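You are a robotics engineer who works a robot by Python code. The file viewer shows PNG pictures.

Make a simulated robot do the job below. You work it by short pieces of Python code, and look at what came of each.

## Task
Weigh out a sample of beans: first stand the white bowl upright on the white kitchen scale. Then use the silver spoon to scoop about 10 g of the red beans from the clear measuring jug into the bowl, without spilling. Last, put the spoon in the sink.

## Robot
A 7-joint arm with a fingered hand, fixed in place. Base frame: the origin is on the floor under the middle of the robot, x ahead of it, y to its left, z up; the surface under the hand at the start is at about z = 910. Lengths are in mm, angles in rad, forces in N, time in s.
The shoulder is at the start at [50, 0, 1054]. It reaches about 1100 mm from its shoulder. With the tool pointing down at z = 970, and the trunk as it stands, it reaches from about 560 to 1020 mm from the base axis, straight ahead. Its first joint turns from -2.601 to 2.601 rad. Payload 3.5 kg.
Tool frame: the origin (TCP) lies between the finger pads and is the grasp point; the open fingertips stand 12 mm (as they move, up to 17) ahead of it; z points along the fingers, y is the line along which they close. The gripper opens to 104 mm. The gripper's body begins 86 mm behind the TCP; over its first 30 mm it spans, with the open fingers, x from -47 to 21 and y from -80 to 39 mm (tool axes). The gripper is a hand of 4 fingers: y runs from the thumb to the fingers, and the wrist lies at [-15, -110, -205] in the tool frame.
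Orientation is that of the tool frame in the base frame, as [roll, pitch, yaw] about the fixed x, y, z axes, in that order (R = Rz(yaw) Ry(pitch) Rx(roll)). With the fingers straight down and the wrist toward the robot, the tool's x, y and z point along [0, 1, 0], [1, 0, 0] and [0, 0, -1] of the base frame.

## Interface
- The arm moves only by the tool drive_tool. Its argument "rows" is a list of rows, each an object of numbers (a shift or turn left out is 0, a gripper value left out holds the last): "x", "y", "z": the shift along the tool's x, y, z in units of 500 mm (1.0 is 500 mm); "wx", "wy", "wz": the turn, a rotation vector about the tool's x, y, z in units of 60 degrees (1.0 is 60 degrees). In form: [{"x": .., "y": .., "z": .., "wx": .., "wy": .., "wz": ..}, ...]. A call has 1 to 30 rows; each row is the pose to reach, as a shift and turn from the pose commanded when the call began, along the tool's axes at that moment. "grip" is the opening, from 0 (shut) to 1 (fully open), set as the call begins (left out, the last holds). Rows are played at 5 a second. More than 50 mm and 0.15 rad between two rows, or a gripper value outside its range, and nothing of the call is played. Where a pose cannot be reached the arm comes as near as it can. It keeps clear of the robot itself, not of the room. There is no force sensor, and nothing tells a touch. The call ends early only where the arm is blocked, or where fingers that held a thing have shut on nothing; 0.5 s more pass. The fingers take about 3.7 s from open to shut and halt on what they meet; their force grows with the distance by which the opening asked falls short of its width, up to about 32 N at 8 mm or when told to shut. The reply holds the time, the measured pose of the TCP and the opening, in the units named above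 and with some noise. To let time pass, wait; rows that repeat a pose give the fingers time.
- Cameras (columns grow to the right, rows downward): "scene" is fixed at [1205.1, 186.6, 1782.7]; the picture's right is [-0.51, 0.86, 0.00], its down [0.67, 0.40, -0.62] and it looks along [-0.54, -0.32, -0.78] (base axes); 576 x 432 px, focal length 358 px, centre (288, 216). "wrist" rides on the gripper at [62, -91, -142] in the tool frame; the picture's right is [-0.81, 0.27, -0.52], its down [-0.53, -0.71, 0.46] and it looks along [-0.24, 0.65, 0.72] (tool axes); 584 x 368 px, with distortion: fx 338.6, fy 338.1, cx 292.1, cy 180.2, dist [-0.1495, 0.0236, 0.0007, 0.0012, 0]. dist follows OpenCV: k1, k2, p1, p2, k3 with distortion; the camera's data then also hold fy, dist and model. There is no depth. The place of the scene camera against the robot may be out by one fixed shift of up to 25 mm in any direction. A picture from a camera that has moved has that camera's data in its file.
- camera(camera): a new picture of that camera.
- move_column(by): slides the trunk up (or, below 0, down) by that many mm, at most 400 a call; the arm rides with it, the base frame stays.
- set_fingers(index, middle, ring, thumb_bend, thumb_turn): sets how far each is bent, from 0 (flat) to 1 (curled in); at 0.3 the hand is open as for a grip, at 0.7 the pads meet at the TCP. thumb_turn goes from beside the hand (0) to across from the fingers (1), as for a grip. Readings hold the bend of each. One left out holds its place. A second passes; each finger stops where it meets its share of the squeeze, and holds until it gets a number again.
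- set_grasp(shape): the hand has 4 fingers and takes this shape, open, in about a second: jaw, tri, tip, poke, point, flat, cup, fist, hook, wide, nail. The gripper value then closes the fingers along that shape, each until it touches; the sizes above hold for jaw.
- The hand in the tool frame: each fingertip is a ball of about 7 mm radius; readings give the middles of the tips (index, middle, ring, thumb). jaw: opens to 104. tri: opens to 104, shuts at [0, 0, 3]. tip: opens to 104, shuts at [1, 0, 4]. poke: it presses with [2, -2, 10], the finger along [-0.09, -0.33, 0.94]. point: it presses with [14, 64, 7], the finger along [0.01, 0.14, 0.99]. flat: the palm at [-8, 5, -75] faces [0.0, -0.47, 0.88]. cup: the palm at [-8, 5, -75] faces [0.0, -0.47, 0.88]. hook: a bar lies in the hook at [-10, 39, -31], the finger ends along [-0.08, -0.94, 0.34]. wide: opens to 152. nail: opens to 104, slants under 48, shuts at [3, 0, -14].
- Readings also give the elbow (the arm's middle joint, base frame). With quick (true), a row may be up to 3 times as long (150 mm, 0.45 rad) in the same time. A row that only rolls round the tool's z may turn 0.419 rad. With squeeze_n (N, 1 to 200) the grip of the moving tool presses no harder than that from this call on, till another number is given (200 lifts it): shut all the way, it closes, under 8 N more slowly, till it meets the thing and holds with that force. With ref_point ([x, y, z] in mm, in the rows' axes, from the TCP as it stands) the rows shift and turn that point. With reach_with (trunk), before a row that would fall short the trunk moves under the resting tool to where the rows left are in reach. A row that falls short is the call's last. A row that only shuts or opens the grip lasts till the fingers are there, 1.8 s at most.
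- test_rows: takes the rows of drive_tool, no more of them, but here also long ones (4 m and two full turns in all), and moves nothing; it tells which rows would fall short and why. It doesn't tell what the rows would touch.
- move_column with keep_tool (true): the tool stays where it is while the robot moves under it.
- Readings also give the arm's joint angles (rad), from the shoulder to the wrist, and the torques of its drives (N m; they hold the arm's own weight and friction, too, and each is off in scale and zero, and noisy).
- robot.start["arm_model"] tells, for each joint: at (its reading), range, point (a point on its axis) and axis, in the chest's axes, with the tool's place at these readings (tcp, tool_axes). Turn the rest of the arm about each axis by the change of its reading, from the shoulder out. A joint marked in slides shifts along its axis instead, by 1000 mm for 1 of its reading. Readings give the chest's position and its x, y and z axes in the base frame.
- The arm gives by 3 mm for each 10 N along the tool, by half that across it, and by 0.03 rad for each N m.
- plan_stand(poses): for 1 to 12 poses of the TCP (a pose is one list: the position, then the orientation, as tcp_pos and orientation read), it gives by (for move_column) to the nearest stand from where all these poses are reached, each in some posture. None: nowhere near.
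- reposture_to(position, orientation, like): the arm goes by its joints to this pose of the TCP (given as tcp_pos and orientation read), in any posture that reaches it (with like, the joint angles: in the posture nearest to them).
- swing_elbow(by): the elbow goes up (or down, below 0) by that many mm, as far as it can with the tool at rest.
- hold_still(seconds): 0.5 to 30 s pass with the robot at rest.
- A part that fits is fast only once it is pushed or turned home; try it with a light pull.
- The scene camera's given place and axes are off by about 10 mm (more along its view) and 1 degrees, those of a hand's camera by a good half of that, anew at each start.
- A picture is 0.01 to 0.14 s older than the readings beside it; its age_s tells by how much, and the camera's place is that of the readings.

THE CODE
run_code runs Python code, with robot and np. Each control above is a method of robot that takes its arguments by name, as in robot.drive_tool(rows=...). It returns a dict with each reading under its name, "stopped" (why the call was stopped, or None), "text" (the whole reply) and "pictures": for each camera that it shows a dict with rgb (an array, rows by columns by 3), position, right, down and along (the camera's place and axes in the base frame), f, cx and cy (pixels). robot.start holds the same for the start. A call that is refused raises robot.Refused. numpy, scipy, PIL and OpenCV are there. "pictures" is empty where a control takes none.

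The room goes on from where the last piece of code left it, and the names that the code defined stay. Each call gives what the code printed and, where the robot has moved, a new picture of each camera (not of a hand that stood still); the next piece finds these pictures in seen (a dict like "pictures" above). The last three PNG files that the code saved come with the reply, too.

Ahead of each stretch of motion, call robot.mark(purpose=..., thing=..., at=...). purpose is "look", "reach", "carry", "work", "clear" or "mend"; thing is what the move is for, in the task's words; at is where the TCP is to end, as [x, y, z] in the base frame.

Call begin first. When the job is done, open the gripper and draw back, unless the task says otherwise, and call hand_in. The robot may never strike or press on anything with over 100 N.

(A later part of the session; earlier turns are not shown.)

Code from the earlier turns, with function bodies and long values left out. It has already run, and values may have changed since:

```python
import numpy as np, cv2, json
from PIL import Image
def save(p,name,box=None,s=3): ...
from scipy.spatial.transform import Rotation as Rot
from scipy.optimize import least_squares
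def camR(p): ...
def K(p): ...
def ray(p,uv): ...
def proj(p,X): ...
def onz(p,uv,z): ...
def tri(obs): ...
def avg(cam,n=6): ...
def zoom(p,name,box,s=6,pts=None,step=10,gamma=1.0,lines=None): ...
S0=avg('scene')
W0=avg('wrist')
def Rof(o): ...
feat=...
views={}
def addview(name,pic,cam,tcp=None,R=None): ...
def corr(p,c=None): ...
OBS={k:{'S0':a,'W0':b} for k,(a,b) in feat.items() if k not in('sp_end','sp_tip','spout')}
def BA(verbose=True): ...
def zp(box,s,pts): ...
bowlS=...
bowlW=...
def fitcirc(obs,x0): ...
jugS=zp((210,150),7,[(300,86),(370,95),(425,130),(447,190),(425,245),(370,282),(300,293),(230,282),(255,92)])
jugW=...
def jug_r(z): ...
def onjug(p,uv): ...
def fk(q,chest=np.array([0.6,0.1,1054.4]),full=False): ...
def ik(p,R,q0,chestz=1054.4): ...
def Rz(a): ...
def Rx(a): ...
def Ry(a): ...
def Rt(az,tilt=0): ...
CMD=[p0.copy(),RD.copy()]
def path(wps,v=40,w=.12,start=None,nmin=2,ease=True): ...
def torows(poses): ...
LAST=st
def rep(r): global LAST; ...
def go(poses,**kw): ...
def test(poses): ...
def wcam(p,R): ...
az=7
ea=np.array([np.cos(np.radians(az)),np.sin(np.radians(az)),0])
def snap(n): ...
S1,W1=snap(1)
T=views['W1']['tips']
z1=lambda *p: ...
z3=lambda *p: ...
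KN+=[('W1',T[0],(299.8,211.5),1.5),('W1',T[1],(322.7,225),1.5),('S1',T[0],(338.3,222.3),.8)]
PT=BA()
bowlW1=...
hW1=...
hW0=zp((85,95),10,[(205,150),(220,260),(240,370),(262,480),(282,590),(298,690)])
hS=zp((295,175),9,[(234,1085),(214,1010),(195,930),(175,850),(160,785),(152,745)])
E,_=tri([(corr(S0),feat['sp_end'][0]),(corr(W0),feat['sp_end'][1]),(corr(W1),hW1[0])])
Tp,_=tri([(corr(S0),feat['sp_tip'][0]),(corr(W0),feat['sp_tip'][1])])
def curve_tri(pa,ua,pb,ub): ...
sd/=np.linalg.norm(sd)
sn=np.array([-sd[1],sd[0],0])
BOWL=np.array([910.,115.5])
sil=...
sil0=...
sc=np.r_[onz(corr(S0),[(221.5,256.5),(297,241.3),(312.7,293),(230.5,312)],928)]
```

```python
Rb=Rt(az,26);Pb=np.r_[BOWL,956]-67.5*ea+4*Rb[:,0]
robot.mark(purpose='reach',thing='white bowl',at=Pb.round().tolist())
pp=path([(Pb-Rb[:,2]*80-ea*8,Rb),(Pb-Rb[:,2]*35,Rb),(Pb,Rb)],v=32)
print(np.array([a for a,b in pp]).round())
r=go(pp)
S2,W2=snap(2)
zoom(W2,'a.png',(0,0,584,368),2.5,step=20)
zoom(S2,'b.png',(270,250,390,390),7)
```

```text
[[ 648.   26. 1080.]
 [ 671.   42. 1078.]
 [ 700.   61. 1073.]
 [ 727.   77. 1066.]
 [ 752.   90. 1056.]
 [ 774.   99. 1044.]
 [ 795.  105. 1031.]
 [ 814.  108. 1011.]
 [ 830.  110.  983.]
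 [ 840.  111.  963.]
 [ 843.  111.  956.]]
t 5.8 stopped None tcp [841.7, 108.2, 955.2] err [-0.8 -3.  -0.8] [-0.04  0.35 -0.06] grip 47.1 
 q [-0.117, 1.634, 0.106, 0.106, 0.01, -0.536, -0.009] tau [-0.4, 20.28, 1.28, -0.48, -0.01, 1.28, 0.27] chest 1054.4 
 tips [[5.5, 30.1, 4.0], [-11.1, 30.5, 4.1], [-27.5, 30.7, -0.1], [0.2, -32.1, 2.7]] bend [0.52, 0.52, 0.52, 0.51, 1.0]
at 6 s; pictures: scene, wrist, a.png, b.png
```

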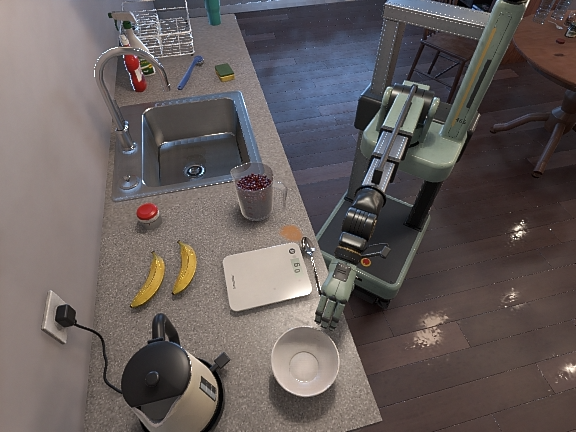

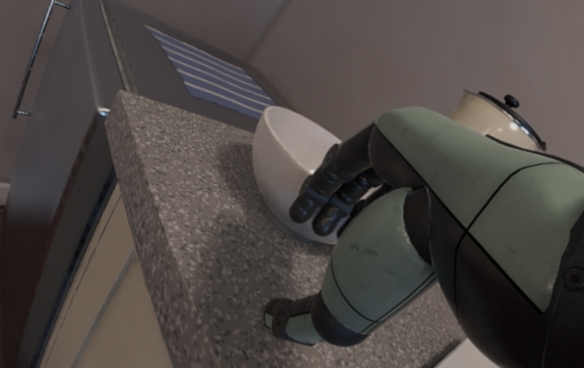

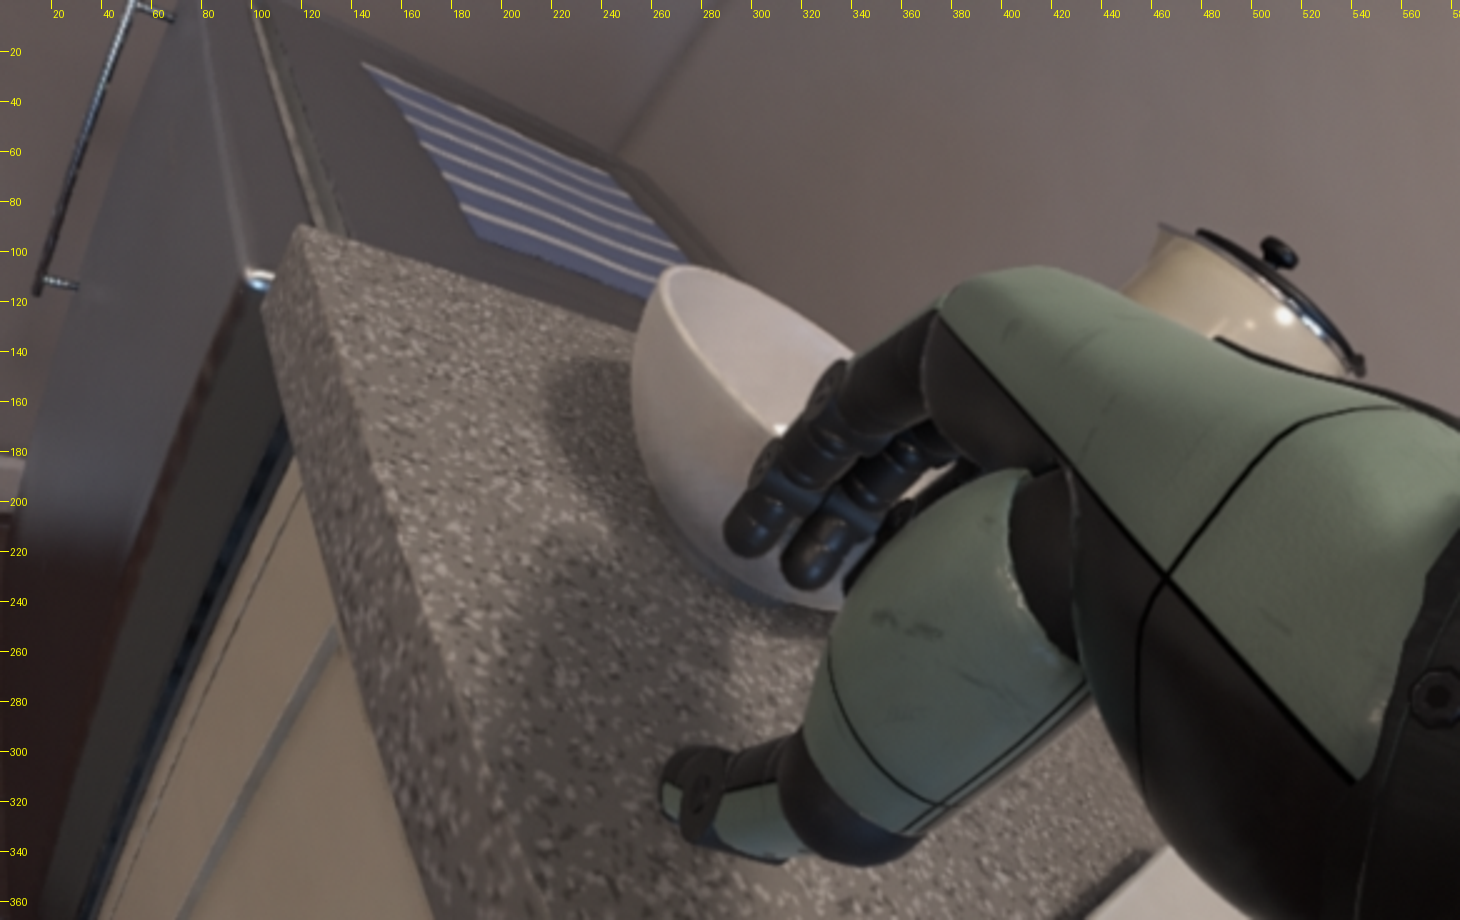

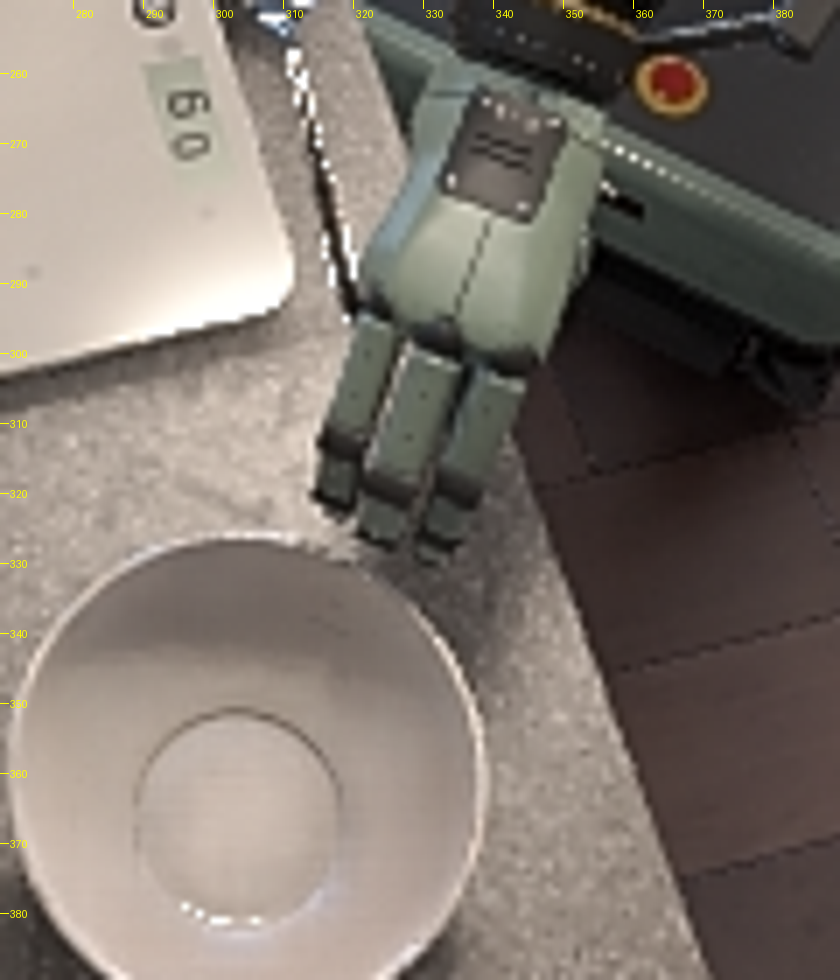

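```python
S2b=avg('scene',3)
b2S=zp((270,250),7,[(240,531),(140,555),(70,610),(25,680),(8,760),(30,870),(100,968),(400,965),(465,880),(489,780),(470,690),(420,610),(370,570)])
b2W=zp((0,0),2.5,[(660,280),(680,264),(730,277),(790,308),(845,350),(668,315),(705,375),(750,430)])
print(*fitcirc([(S2,b2S),(W2,b2W)],[960,100,975,75]))
X=onz(corr(S2),b2S,978);o=least_squares(lambda x:np.linalg.norm(X[:,:2]-x[:2],axis=1)-x[2],[880,100,30]);print(o.x)
print(proj(corr(W2),PT['corner']),zp((0,0),2.5,[(299,224)]),views['W2']['tcp'])
d=np.abs(S2b['rgb'].astype(int)-S0['rgb']).max(2);d2=np.abs(S2b['rgb'].astype(int)-S2['rgb']).max(2)
Image.fromarray(np.clip(np.c_[d,d2]*4,0,255).astype(np.uint8)).save('a.png')
```

```text
[965.573 104.492 976.82   74.591] [-0.8 -1.1 -1.3 -0.4 -0.  -0.2  0.6 -1.3 -0.8  0.6  0.1 -0.1 -0.8 -3.3 -1.3  0.8  4.6 -0.7 -2.8  1.4  6.8]
[966.163 104.859  74.107]
[117.162  87.043] [[119.1  89.1]] [840.438 109.463 954.691]
at 6 s; pictures: a.png
```

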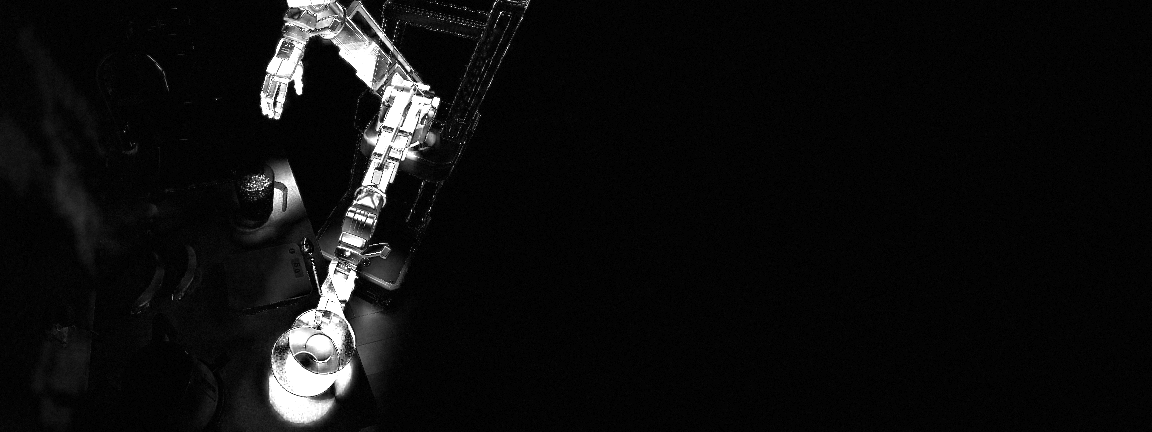

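```python
BOWL=np.array([966.,104.7])
Pb=np.r_[BOWL,956]-66.5*ea+4*Rb[:,0]
robot.mark(purpose='mend',thing='white bowl',at=Pb.round().tolist())
c=CMD[0].copy()
pp=path([(c+[0,0,32],Rb),(c+[22,-5,50],Rb),(Pb-Rb[:,2]*35,Rb),(Pb,Rb)],v=17)
print(np.array([a for a,b in pp]).round())
r=go(pp)
S3,W3=snap(3)
zoom(W3,'a.png',(0,0,584,368),2.5,step=20)
zoom(S3,'b.png',(255,270,375,410),7)
```

```text
[[ 843.  111.  961.]
 [ 843.  111.  973.]
 [ 843.  111.  987.]
 [ 851.  109. 1000.]
 [ 865.  106. 1006.]
 [ 877.  101.  997.]
 [ 886.   99.  984.]
 [ 894.   99.  971.]
 [ 898.  100.  960.]
 [ 900.  101.  956.]]
t 8.1 stopped None tcp [900.8, 100.4, 957.5] err [ 1.3 -0.2  1.5] [-0.04  0.35 -0.06] grip 47.1 
 q [-0.093, 1.63, 0.134, 0.134, 0.052, -0.534, -0.058] tau [0.27, 21.63, 1.8, -0.22, 0.22, 1.3, 0.28] chest 1054.4 
 tips [[5.5, 30.1, 4.0], [-11.1, 30.5, 4.1], [-27.5, 30.7, -0.1], [0.2, -32.1, 2.7]] bend [0.52, 0.52, 0.52, 0.51, 1.0]
at 8 s; pictures: scene, wrist, a.png, b.png
```

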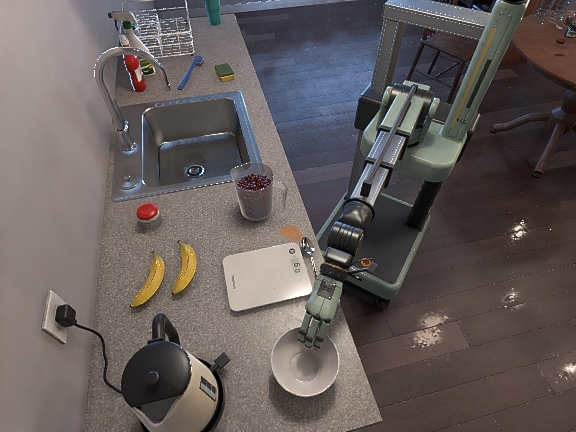

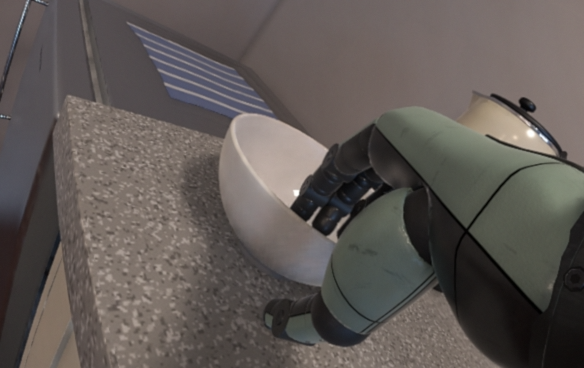

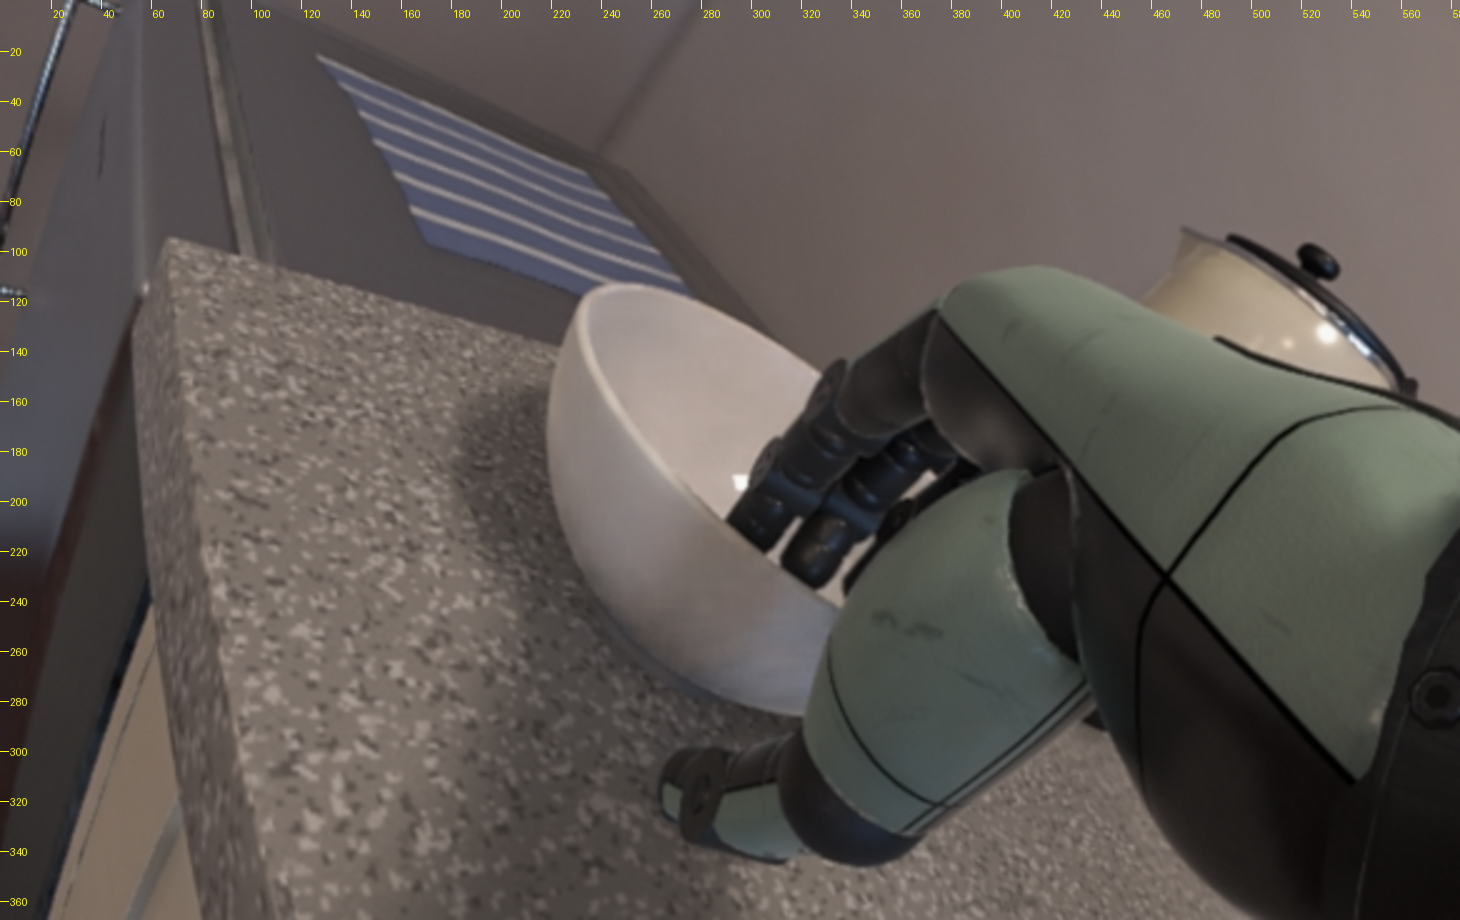

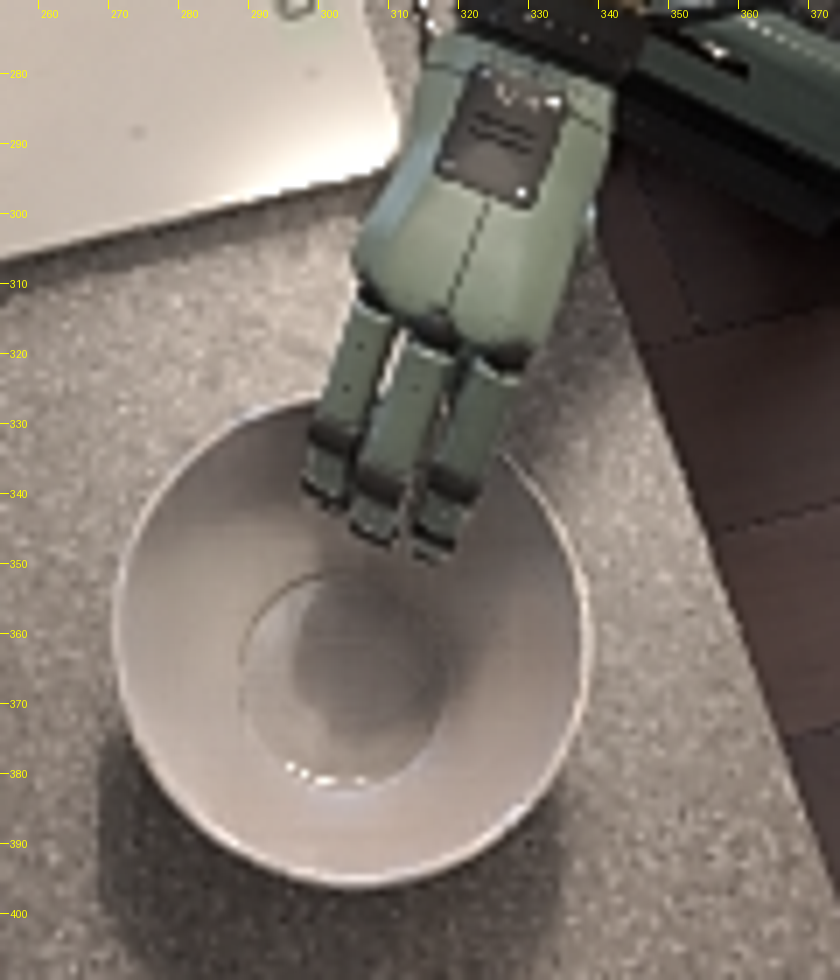

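```python
robot.mark(purpose='reach',thing='white bowl',at=Pb.round().tolist())
r=go([tuple(CMD)],grip=0)
S4,W4=snap(4)
zoom(W4,'b.png',(150,60,450,368),3,step=20)
if r['grip_width']>0.5:
    robot.mark(purpose='carry',thing='white bowl',at=[760,-105,975])
    r=go(path([(Pb+[-4,-6,55],Rb)],v=20))
    S5,W5=snap(5)
    zoom(W5,'a.png',(150,60,450,368),3,step=20)
    zoom(S5,'c.png',(255,270,375,410),7)
```

```text
t 11.1 stopped None tcp [900.8, 100.3, 957.7] err [ 1.3 -0.3  1.7] [ 0.2  -0.2  -0.06] grip 2.5 
 q [-0.091, 1.628, 0.134, 0.134, 0.054, -0.527, -0.059] tau [-0.82, 21.9, -0.95, -1.17, 0.15, 0.67, 0.29] chest 1054.4 
 tips [[7.0, 6.1, 4.2], [-10.3, 5.9, 3.4], [-27.3, 10.2, -1.0], [0.6, -10.6, 2.5]] bend [0.7, 0.7, 0.68, 0.66, 1.0]
t 12.6 stopped None tcp [896.4, 93.1, 1011.4] err [ 0.9 -1.5  0.4] [0.01 0.42 0.12] grip 2.5 
 q [-0.084, 1.716, 0.134, 0.134, 0.059, -0.623, -0.066] tau [-0.22, 24.56, 6.22, 1.88, 0.14, 2.05, 0.26] chest 1053.4 
 tips [[5.7, 5.5, 4.4], [-10.3, 5.0, 2.5], [-27.1, 10.1, -1.7], [0.5, -8.6, 1.1]] bend [0.7, 0.71, 0.69, 0.67, 1.0]
at 13 s; pictures: scene, wrist, b.png, a.png, c.png
```

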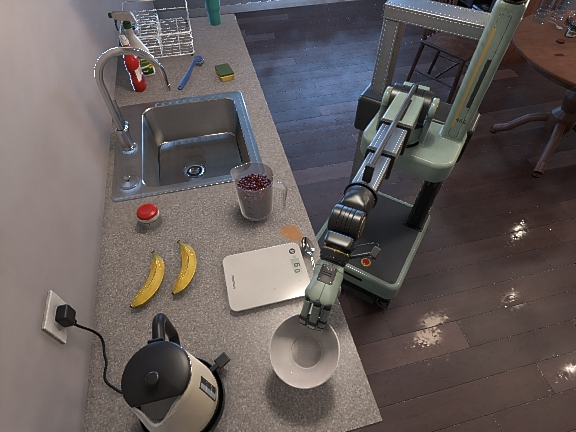

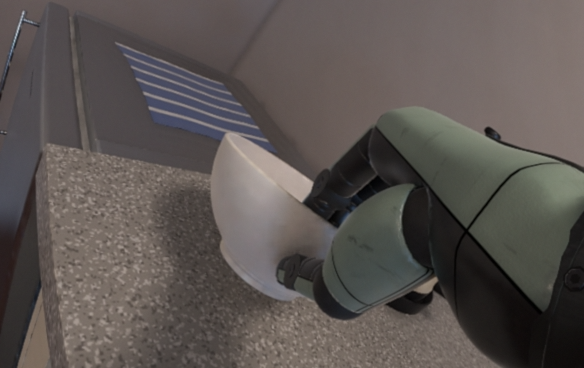

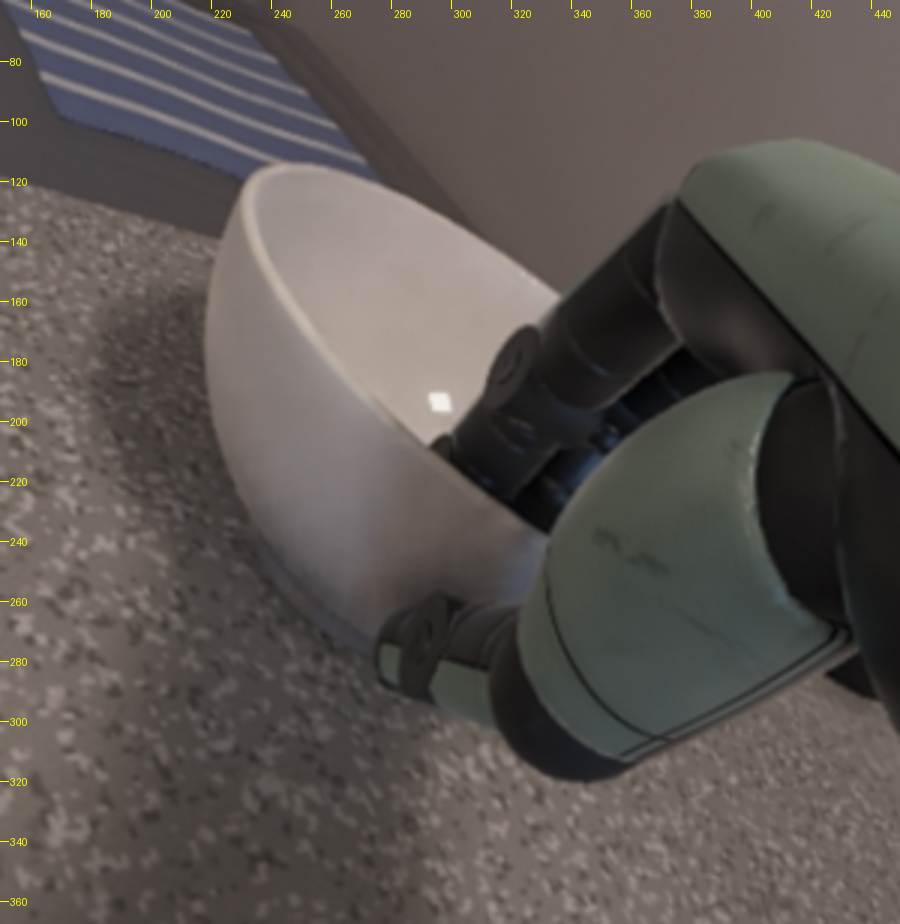

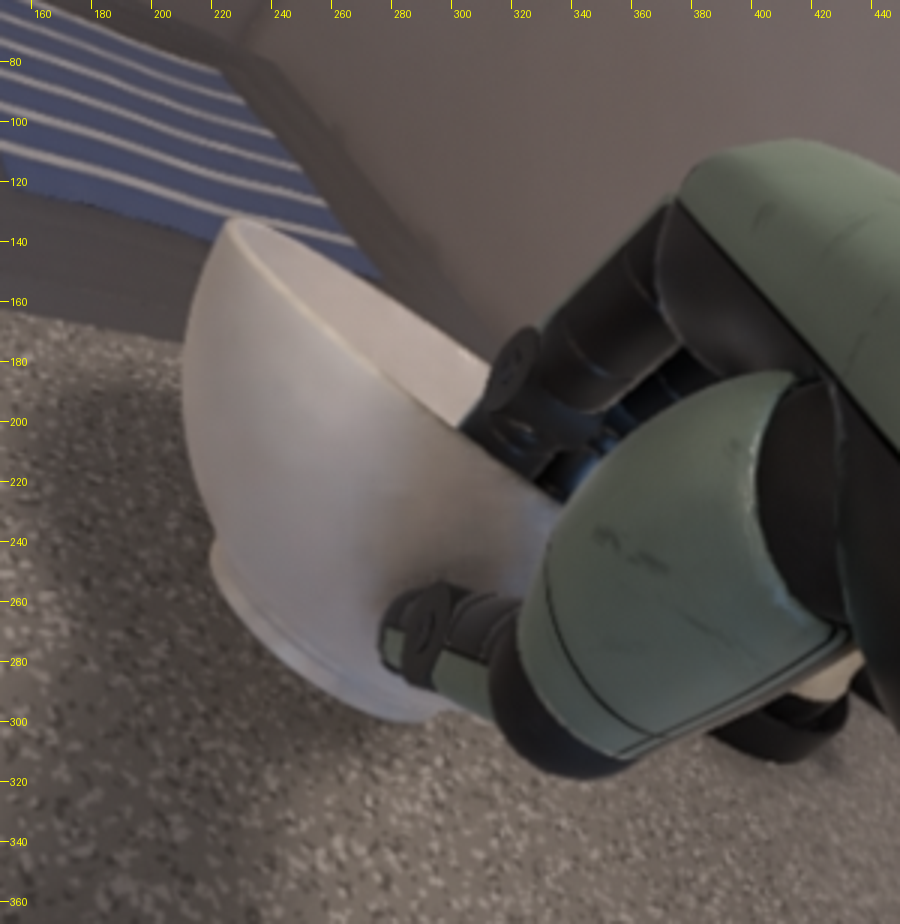

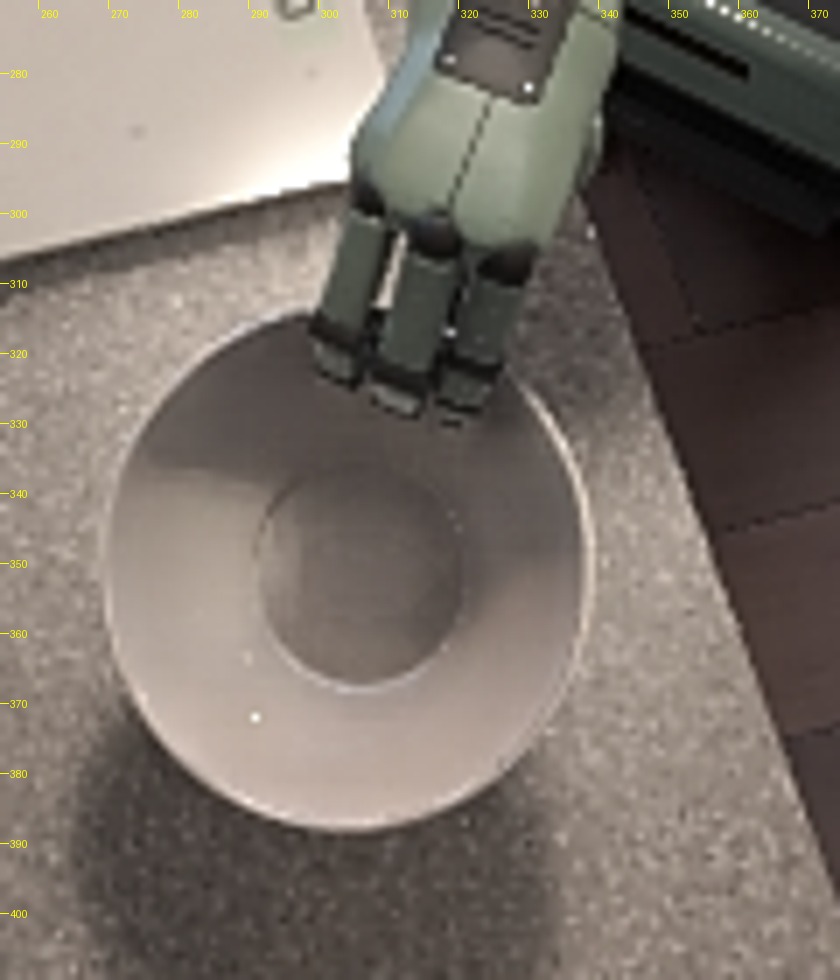

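```python
def fit3d(obs,c0,Rr=75.2):
    th=np.linspace(0,2*np.pi,720)
    def circ(x):
        M=Rot.from_rotvec([x[3],x[4],0]).as_matrix();return x[:3]+Rr*np.c_[np.cos(th),np.sin(th),0*th]@M.T
    def res(x):
        C=circ(x);out=[]
        for p,u in obs:
            q=proj(corr(p),C);D=np.linalg.norm(u[:,None]-q[None],axis=2);i=D.argmin(1).clip(0,718)
            t=q[i+1]-q[i];t/=np.linalg.norm(t,axis=1)[:,None];e=u-q[i];out.append(t[:,0]*e[:,1]-t[:,1]*e[:,0])
        return np.concatenate(out)
    o=least_squares(res,c0,x_scale=[1,1,1,.01,.01],diff_step=1e-5);return o.x,o.fun.round(1)
s5=zp((255,270),7,[(290,312),(200,355),(135,440),(103,560),(125,680),(200,775),(350,833),(480,790),(565,690),(596,560),(575,450),(530,385)])
w5=zp((150,60),3,[(226,228),(238,217),(290,240),(380,293),(480,358),(250,262),(320,326),(400,388),(460,432),(550,494)])
x5,e=fit3d([(S5,s5),(W5,w5)],[962,97,1015,0.01,.2]);print(x5,np.degrees(x5[3:]),e)
s3=zp((255,270),7,[(290,398),(200,440),(135,525),(112,625),(135,740),(220,840),(360,888),(490,845),(570,750),(595,640),(575,545),(520,465)])
w4=zp((150,60),3,[(242,195),(258,168),(300,162),(380,185),(470,235),(550,288),(255,245),(300,325),(370,400),(450,462),(540,525)])
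x4,e=fit3d([(S3,s3),(W4,w4)],[966,104,978,0.01,.01]);print(x4,np.degrees(x4[3:]),e)
print(views['W4']['tcp'],views['W5']['tcp'])
print('handle',*tri([(corr(S0),(284.5,188)),(corr(W0),(184,239))]))
```

```text
[ 962.159   97.656 1019.346   -0.015    0.277] [-0.866 15.892] [-1.  -0.8 -1.3 -0.8 -0.3 -0.5  0.1 -0.3 -0.6 -0.2  0.4 -0.  -2.  -1.4 -0.5  0.1  1.   0.   0.6  0.2  0.1 -0.2]
[966.967 101.645 978.073  -0.015   0.029] [-0.831  1.644] [-1.6 -1.6 -1.8 -1.6 -1.1 -0.8  0.5  1.   1.3  1.5  1.1  0.2 -1.9 -1.6 -0.4  0.3 -0.2  0.4 -1.4  1.2  1.3 -0.5 -0.8]
[899.636  99.176 955.942] [ 894.84    93.165 1010.832]
handle [ 602.266 -167.855 1035.484] [1.3, 1.3]
at 13 s; pictures: none, as the robot has not moved
```

```python
M5=(Rot.from_rotvec([*x5[3:],0])*Rot.from_rotvec([*x4[3:],0]).inv()).as_matrix()
D=Rz(-25)@M5.T;Rp=D@CMD[1]
Pp=np.array([826,-111.5,995.6])-D@(x5[:3]-views['W5']['tcp'])
print(Pp,ik(Pp,Rp,LAST['joint angles']),Pp+Rp@[-15,-110,-205])
robot.mark(purpose='carry',thing='white bowl',at=Pp.round().tolist())
pp=path([(Pp+[25,35,48],Rp),(Pp+[0,0,22],Rp),(Pp+[0,0,6],Rp)],v=24,w=.07)+[(Pp+[0,0,2.5],Rp),(Pp,Rp)]
r=go(pp)
S6,W6=snap(6)
zoom(W6,'a.png',(0,0,584,368),2.5,step=20)
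zoom(S6,'b.png',(210,190,350,320),7)
```

```text
[766.829 -88.98  970.779] (array([ 0.066,  1.575,  0.054,  0.054, -0.831, -0.342,  0.829]), 0.0) [ 557.406  -33.613 1056.956]
t 15.9 stopped None tcp [767.0, -87.6, 971.5] err [0.2 1.4 0.7] [ 0.03 -0.    0.01] grip 2.1 
 q [0.065, 1.58, 0.054, 0.054, -0.822, -0.346, 0.82] tau [-0.3, 19.07, 0.21, -1.29, -0.46, 1.54, 0.26] chest 1053.4 
 tips [[7.5, 5.5, 3.8], [-10.3, 5.0, 2.5], [-26.2, 9.0, -0.9], [0.5, -8.6, 1.1]] bend [0.7, 0.71, 0.7, 0.67, 1.0]
at 16 s; pictures: scene, wrist, a.png, b.png
```

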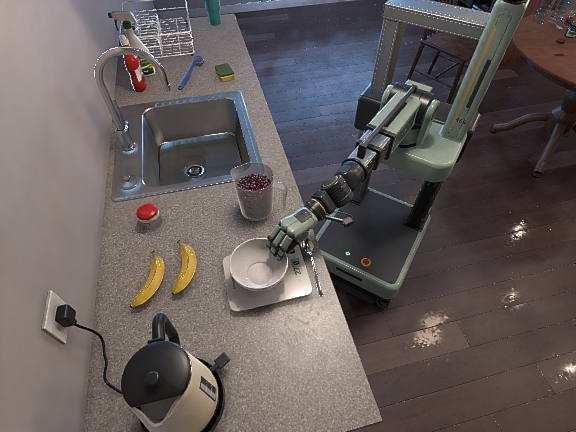

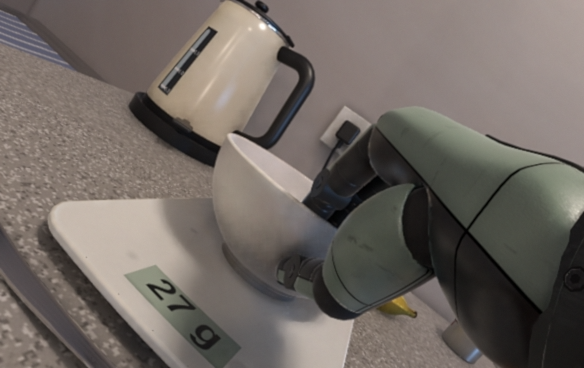

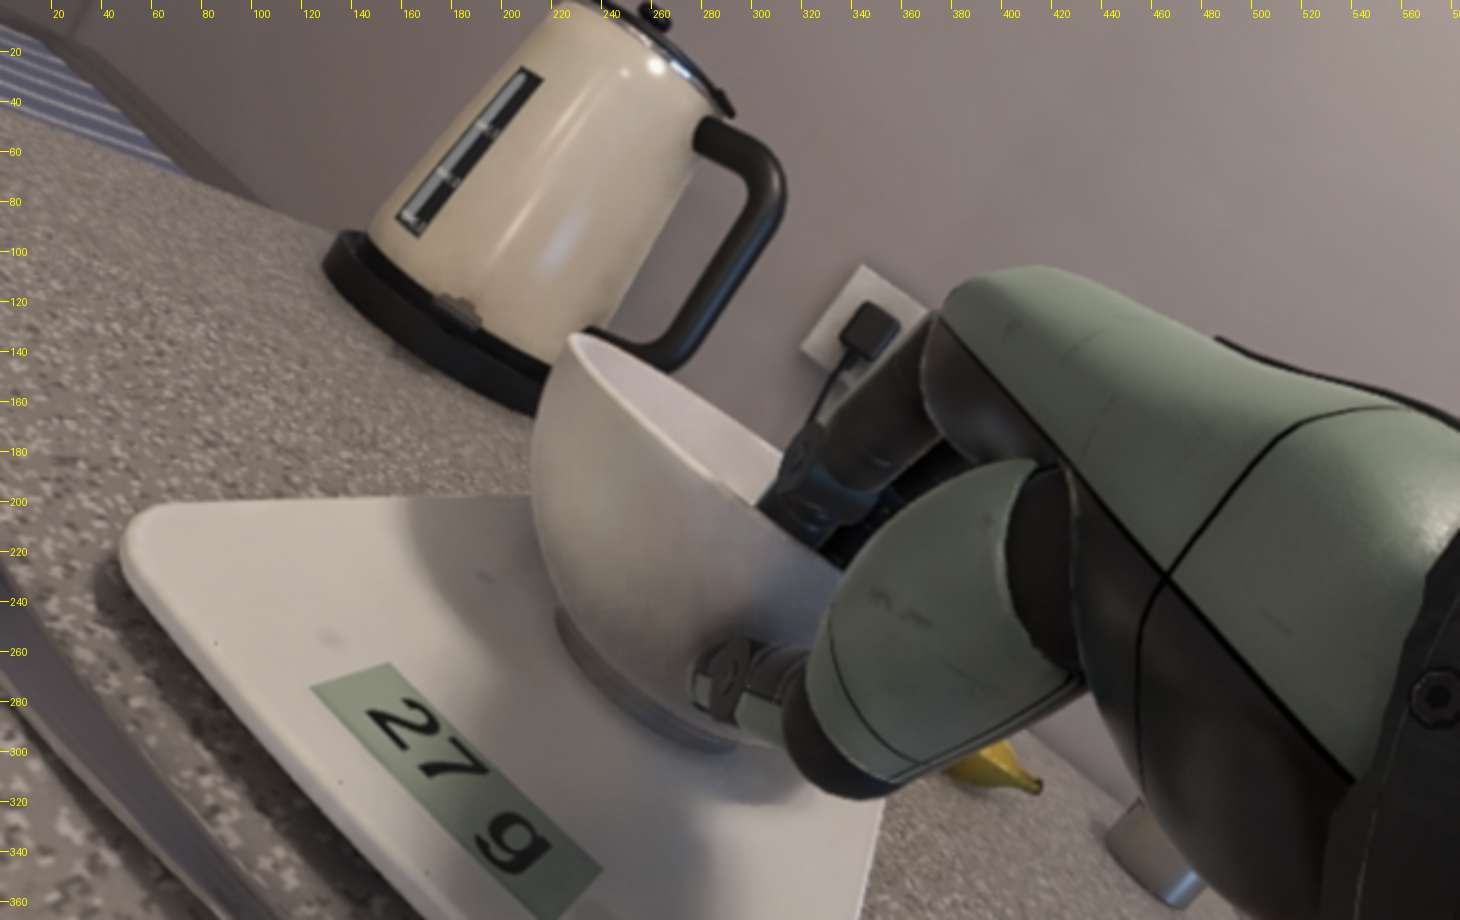

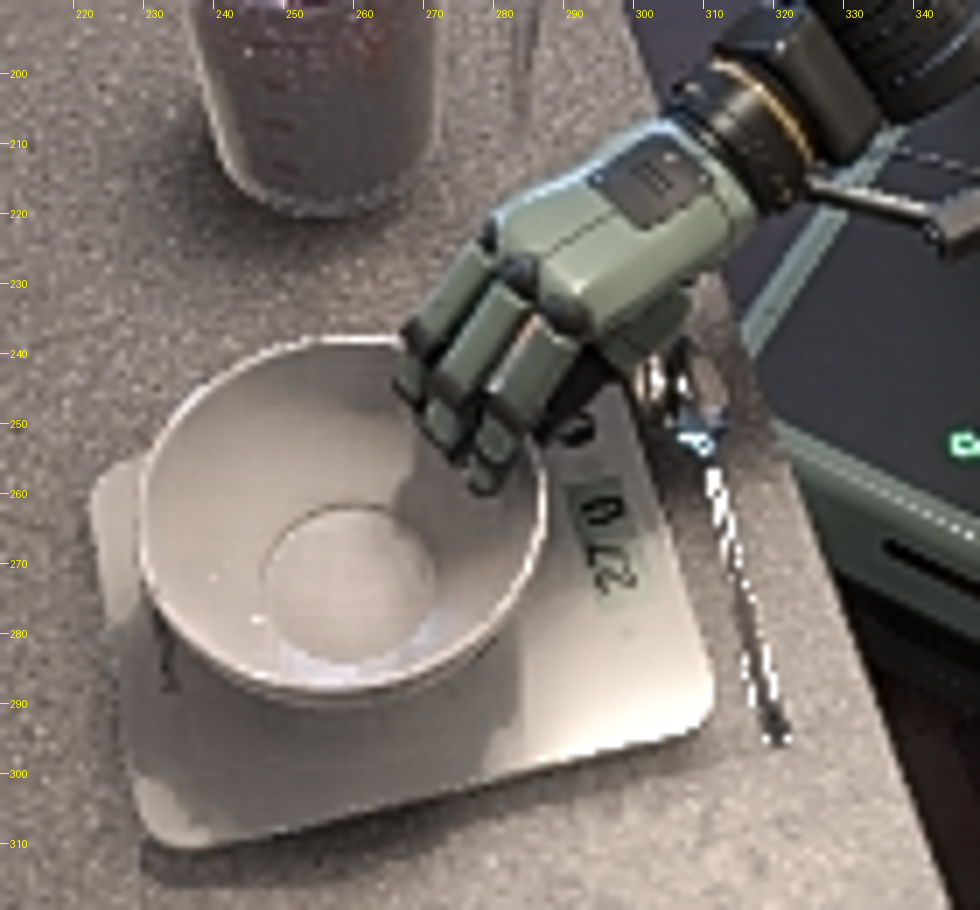

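```python
e2=np.array([np.cos(np.radians(-18)),np.sin(np.radians(-18)),0])
azs=np.degrees(np.arctan2(sn[1],sn[0]))
Ph=E+sd*72;Ph[2]=1015
robot.mark(purpose='clear',thing='white bowl',at=Ph.round().tolist())
r=go([(Pp+[0,0,-1.5],Rp)],grip=0.3)
if r['grip_width']<20: r=go([tuple(CMD)],grip=0.3)
pp=path([(Pp-10*e2+[0,0,24],Rp),(Pp-22*e2+[0,5,52],Rt(-20,33)),(np.array([738,-35,1030.]),Rt(-35,15)),(Ph,Rt(azs,0))],v=22,w=.11)
r=go(pp)
S7,W7=snap(7)
zoom(W7,'a.png',(0,0,584,368),2.5,step=20)
zoom(S7,'b.png',(210,170,370,320),6)
```

```text
t 16.6 stopped None tcp [766.6, -88.6, 971.6] err [-0.2  0.4  2.3] [ 0.09 -0.02 -0.04] grip 7.5 
 q [0.068, 1.578, 0.054, 0.054, -0.82, -0.342, 0.819] tau [0.51, 17.49, -0.32, -0.16, -0.19, 1.09, 0.42] chest 1053.4 
 tips [[7.1, 7.5, 4.4], [-8.1, 6.1, 2.5], [-27.4, 10.6, -0.4], [2.0, -10.9, 1.7]] bend [0.7, 0.7, 0.69, 0.65, 1.0]
t 17.4 stopped None tcp [766.6, -88.8, 971.3] err [-0.2  0.2  2. ] [-0.04 -0.04  0.01] grip 31.6 
 q [0.068, 1.576, 0.054, 0.054, -0.824, -0.34, 0.822] tau [-0.42, 17.21, -0.91, -1.16, -0.22, 0.84, 0.29] chest 1053.4 
 tips [[5.2, 23.2, 3.6], [-10.5, 22.7, 3.9], [-26.9, 24.0, -0.1], [0.3, -24.1, 2.2]] bend [0.58, 0.58, 0.58, 0.58, 1.0]
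t 20.2 stopped None tcp [735.1, 3.9, 1016.1] err [ 1.1 -2.1  1.1] [ 0.02  0.02 -0.13] grip 32.2 
 q [-0.126, 1.841, 0.113, 0.113, -0.515, -1.449, 0.908] tau [-0.7, 19.49, 12.55, 4.91, -0.46, 0.5, 0.31] chest 1053.4 
 tips [[5.2, 23.2, 3.6], [-11.1, 22.1, 4.4], [-27.3, 22.7, 0.1], [0.3, -24.1, 2.2]] bend [0.58, 0.58, 0.58, 0.58, 1.0]
at 20 s; pictures: scene, wrist, a.png, b.png
```

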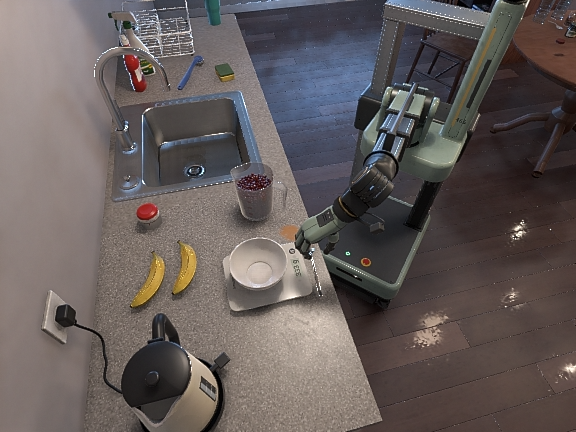

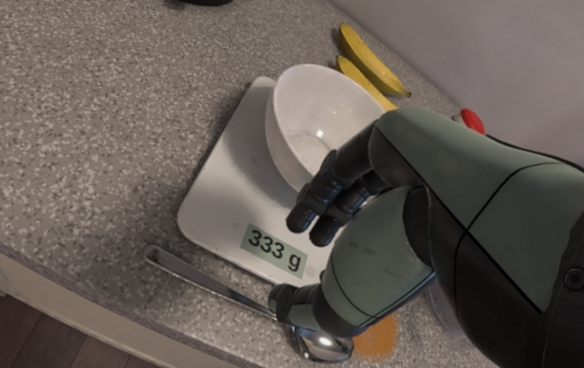

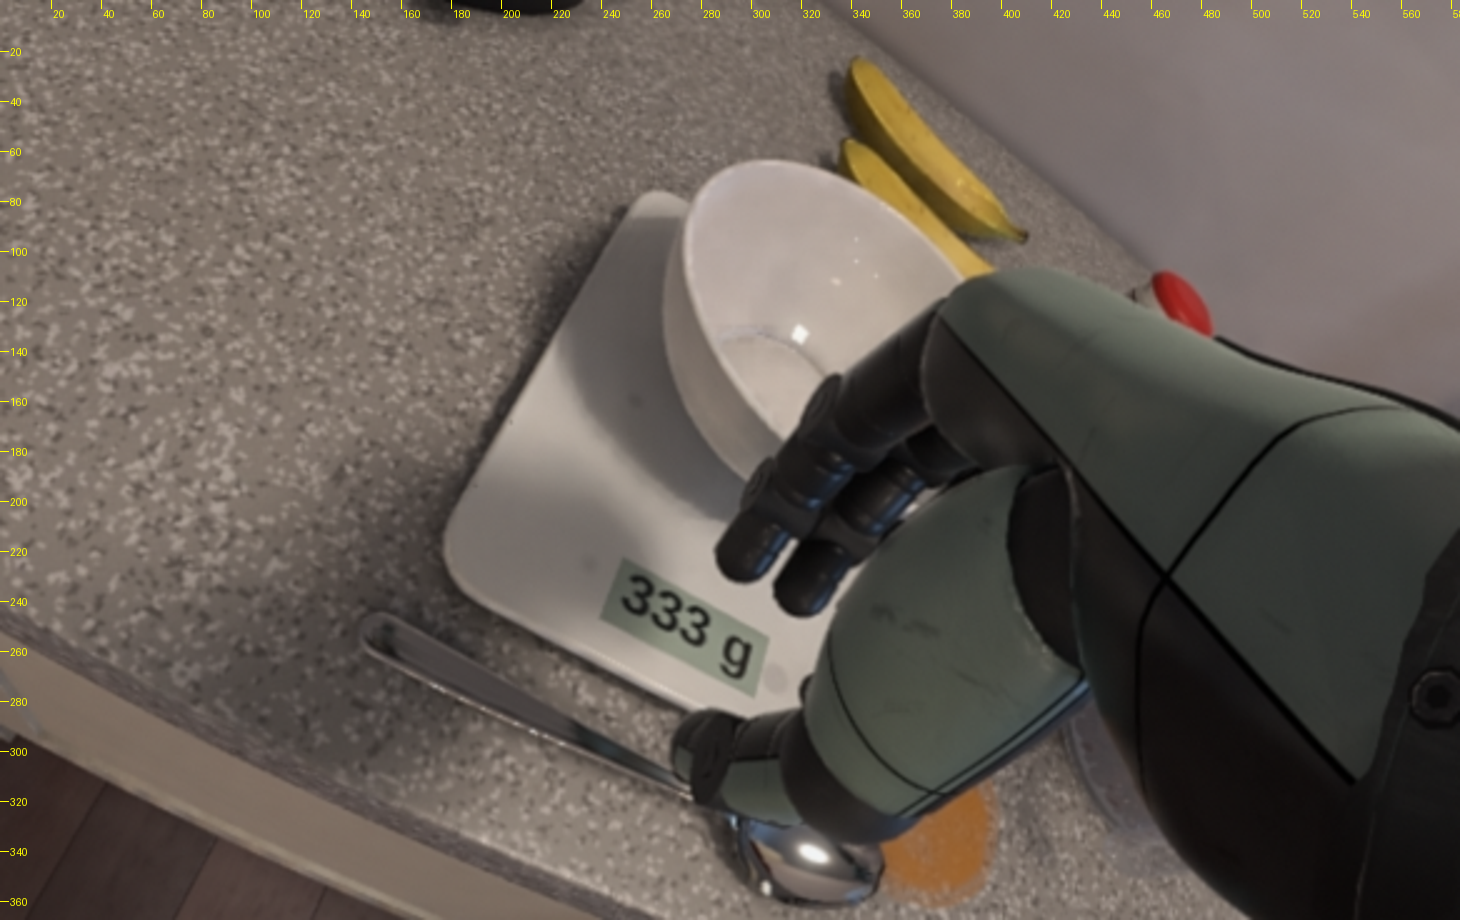

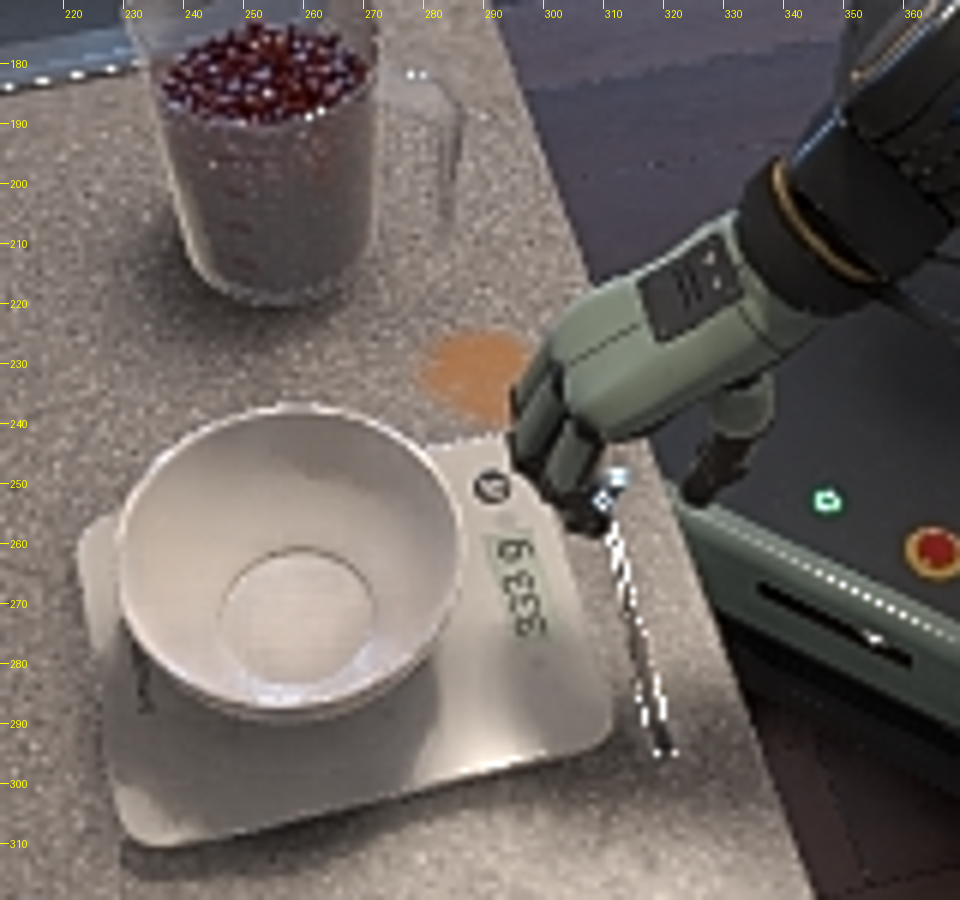

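```python
zoom(W7,'a.png',(135,135,365,368),6,gamma=.7)
zoom(W6,'b.png',(0,190,260,368),5.5,gamma=.7)
T=views['S7']['tips']
zoom(S7,'c.png',(285,200,350,270),14,gamma=.55,pts=proj(corr(S7),T),step=5)
```

```text
at 20 s; pictures: a.png, b.png, c.png
```

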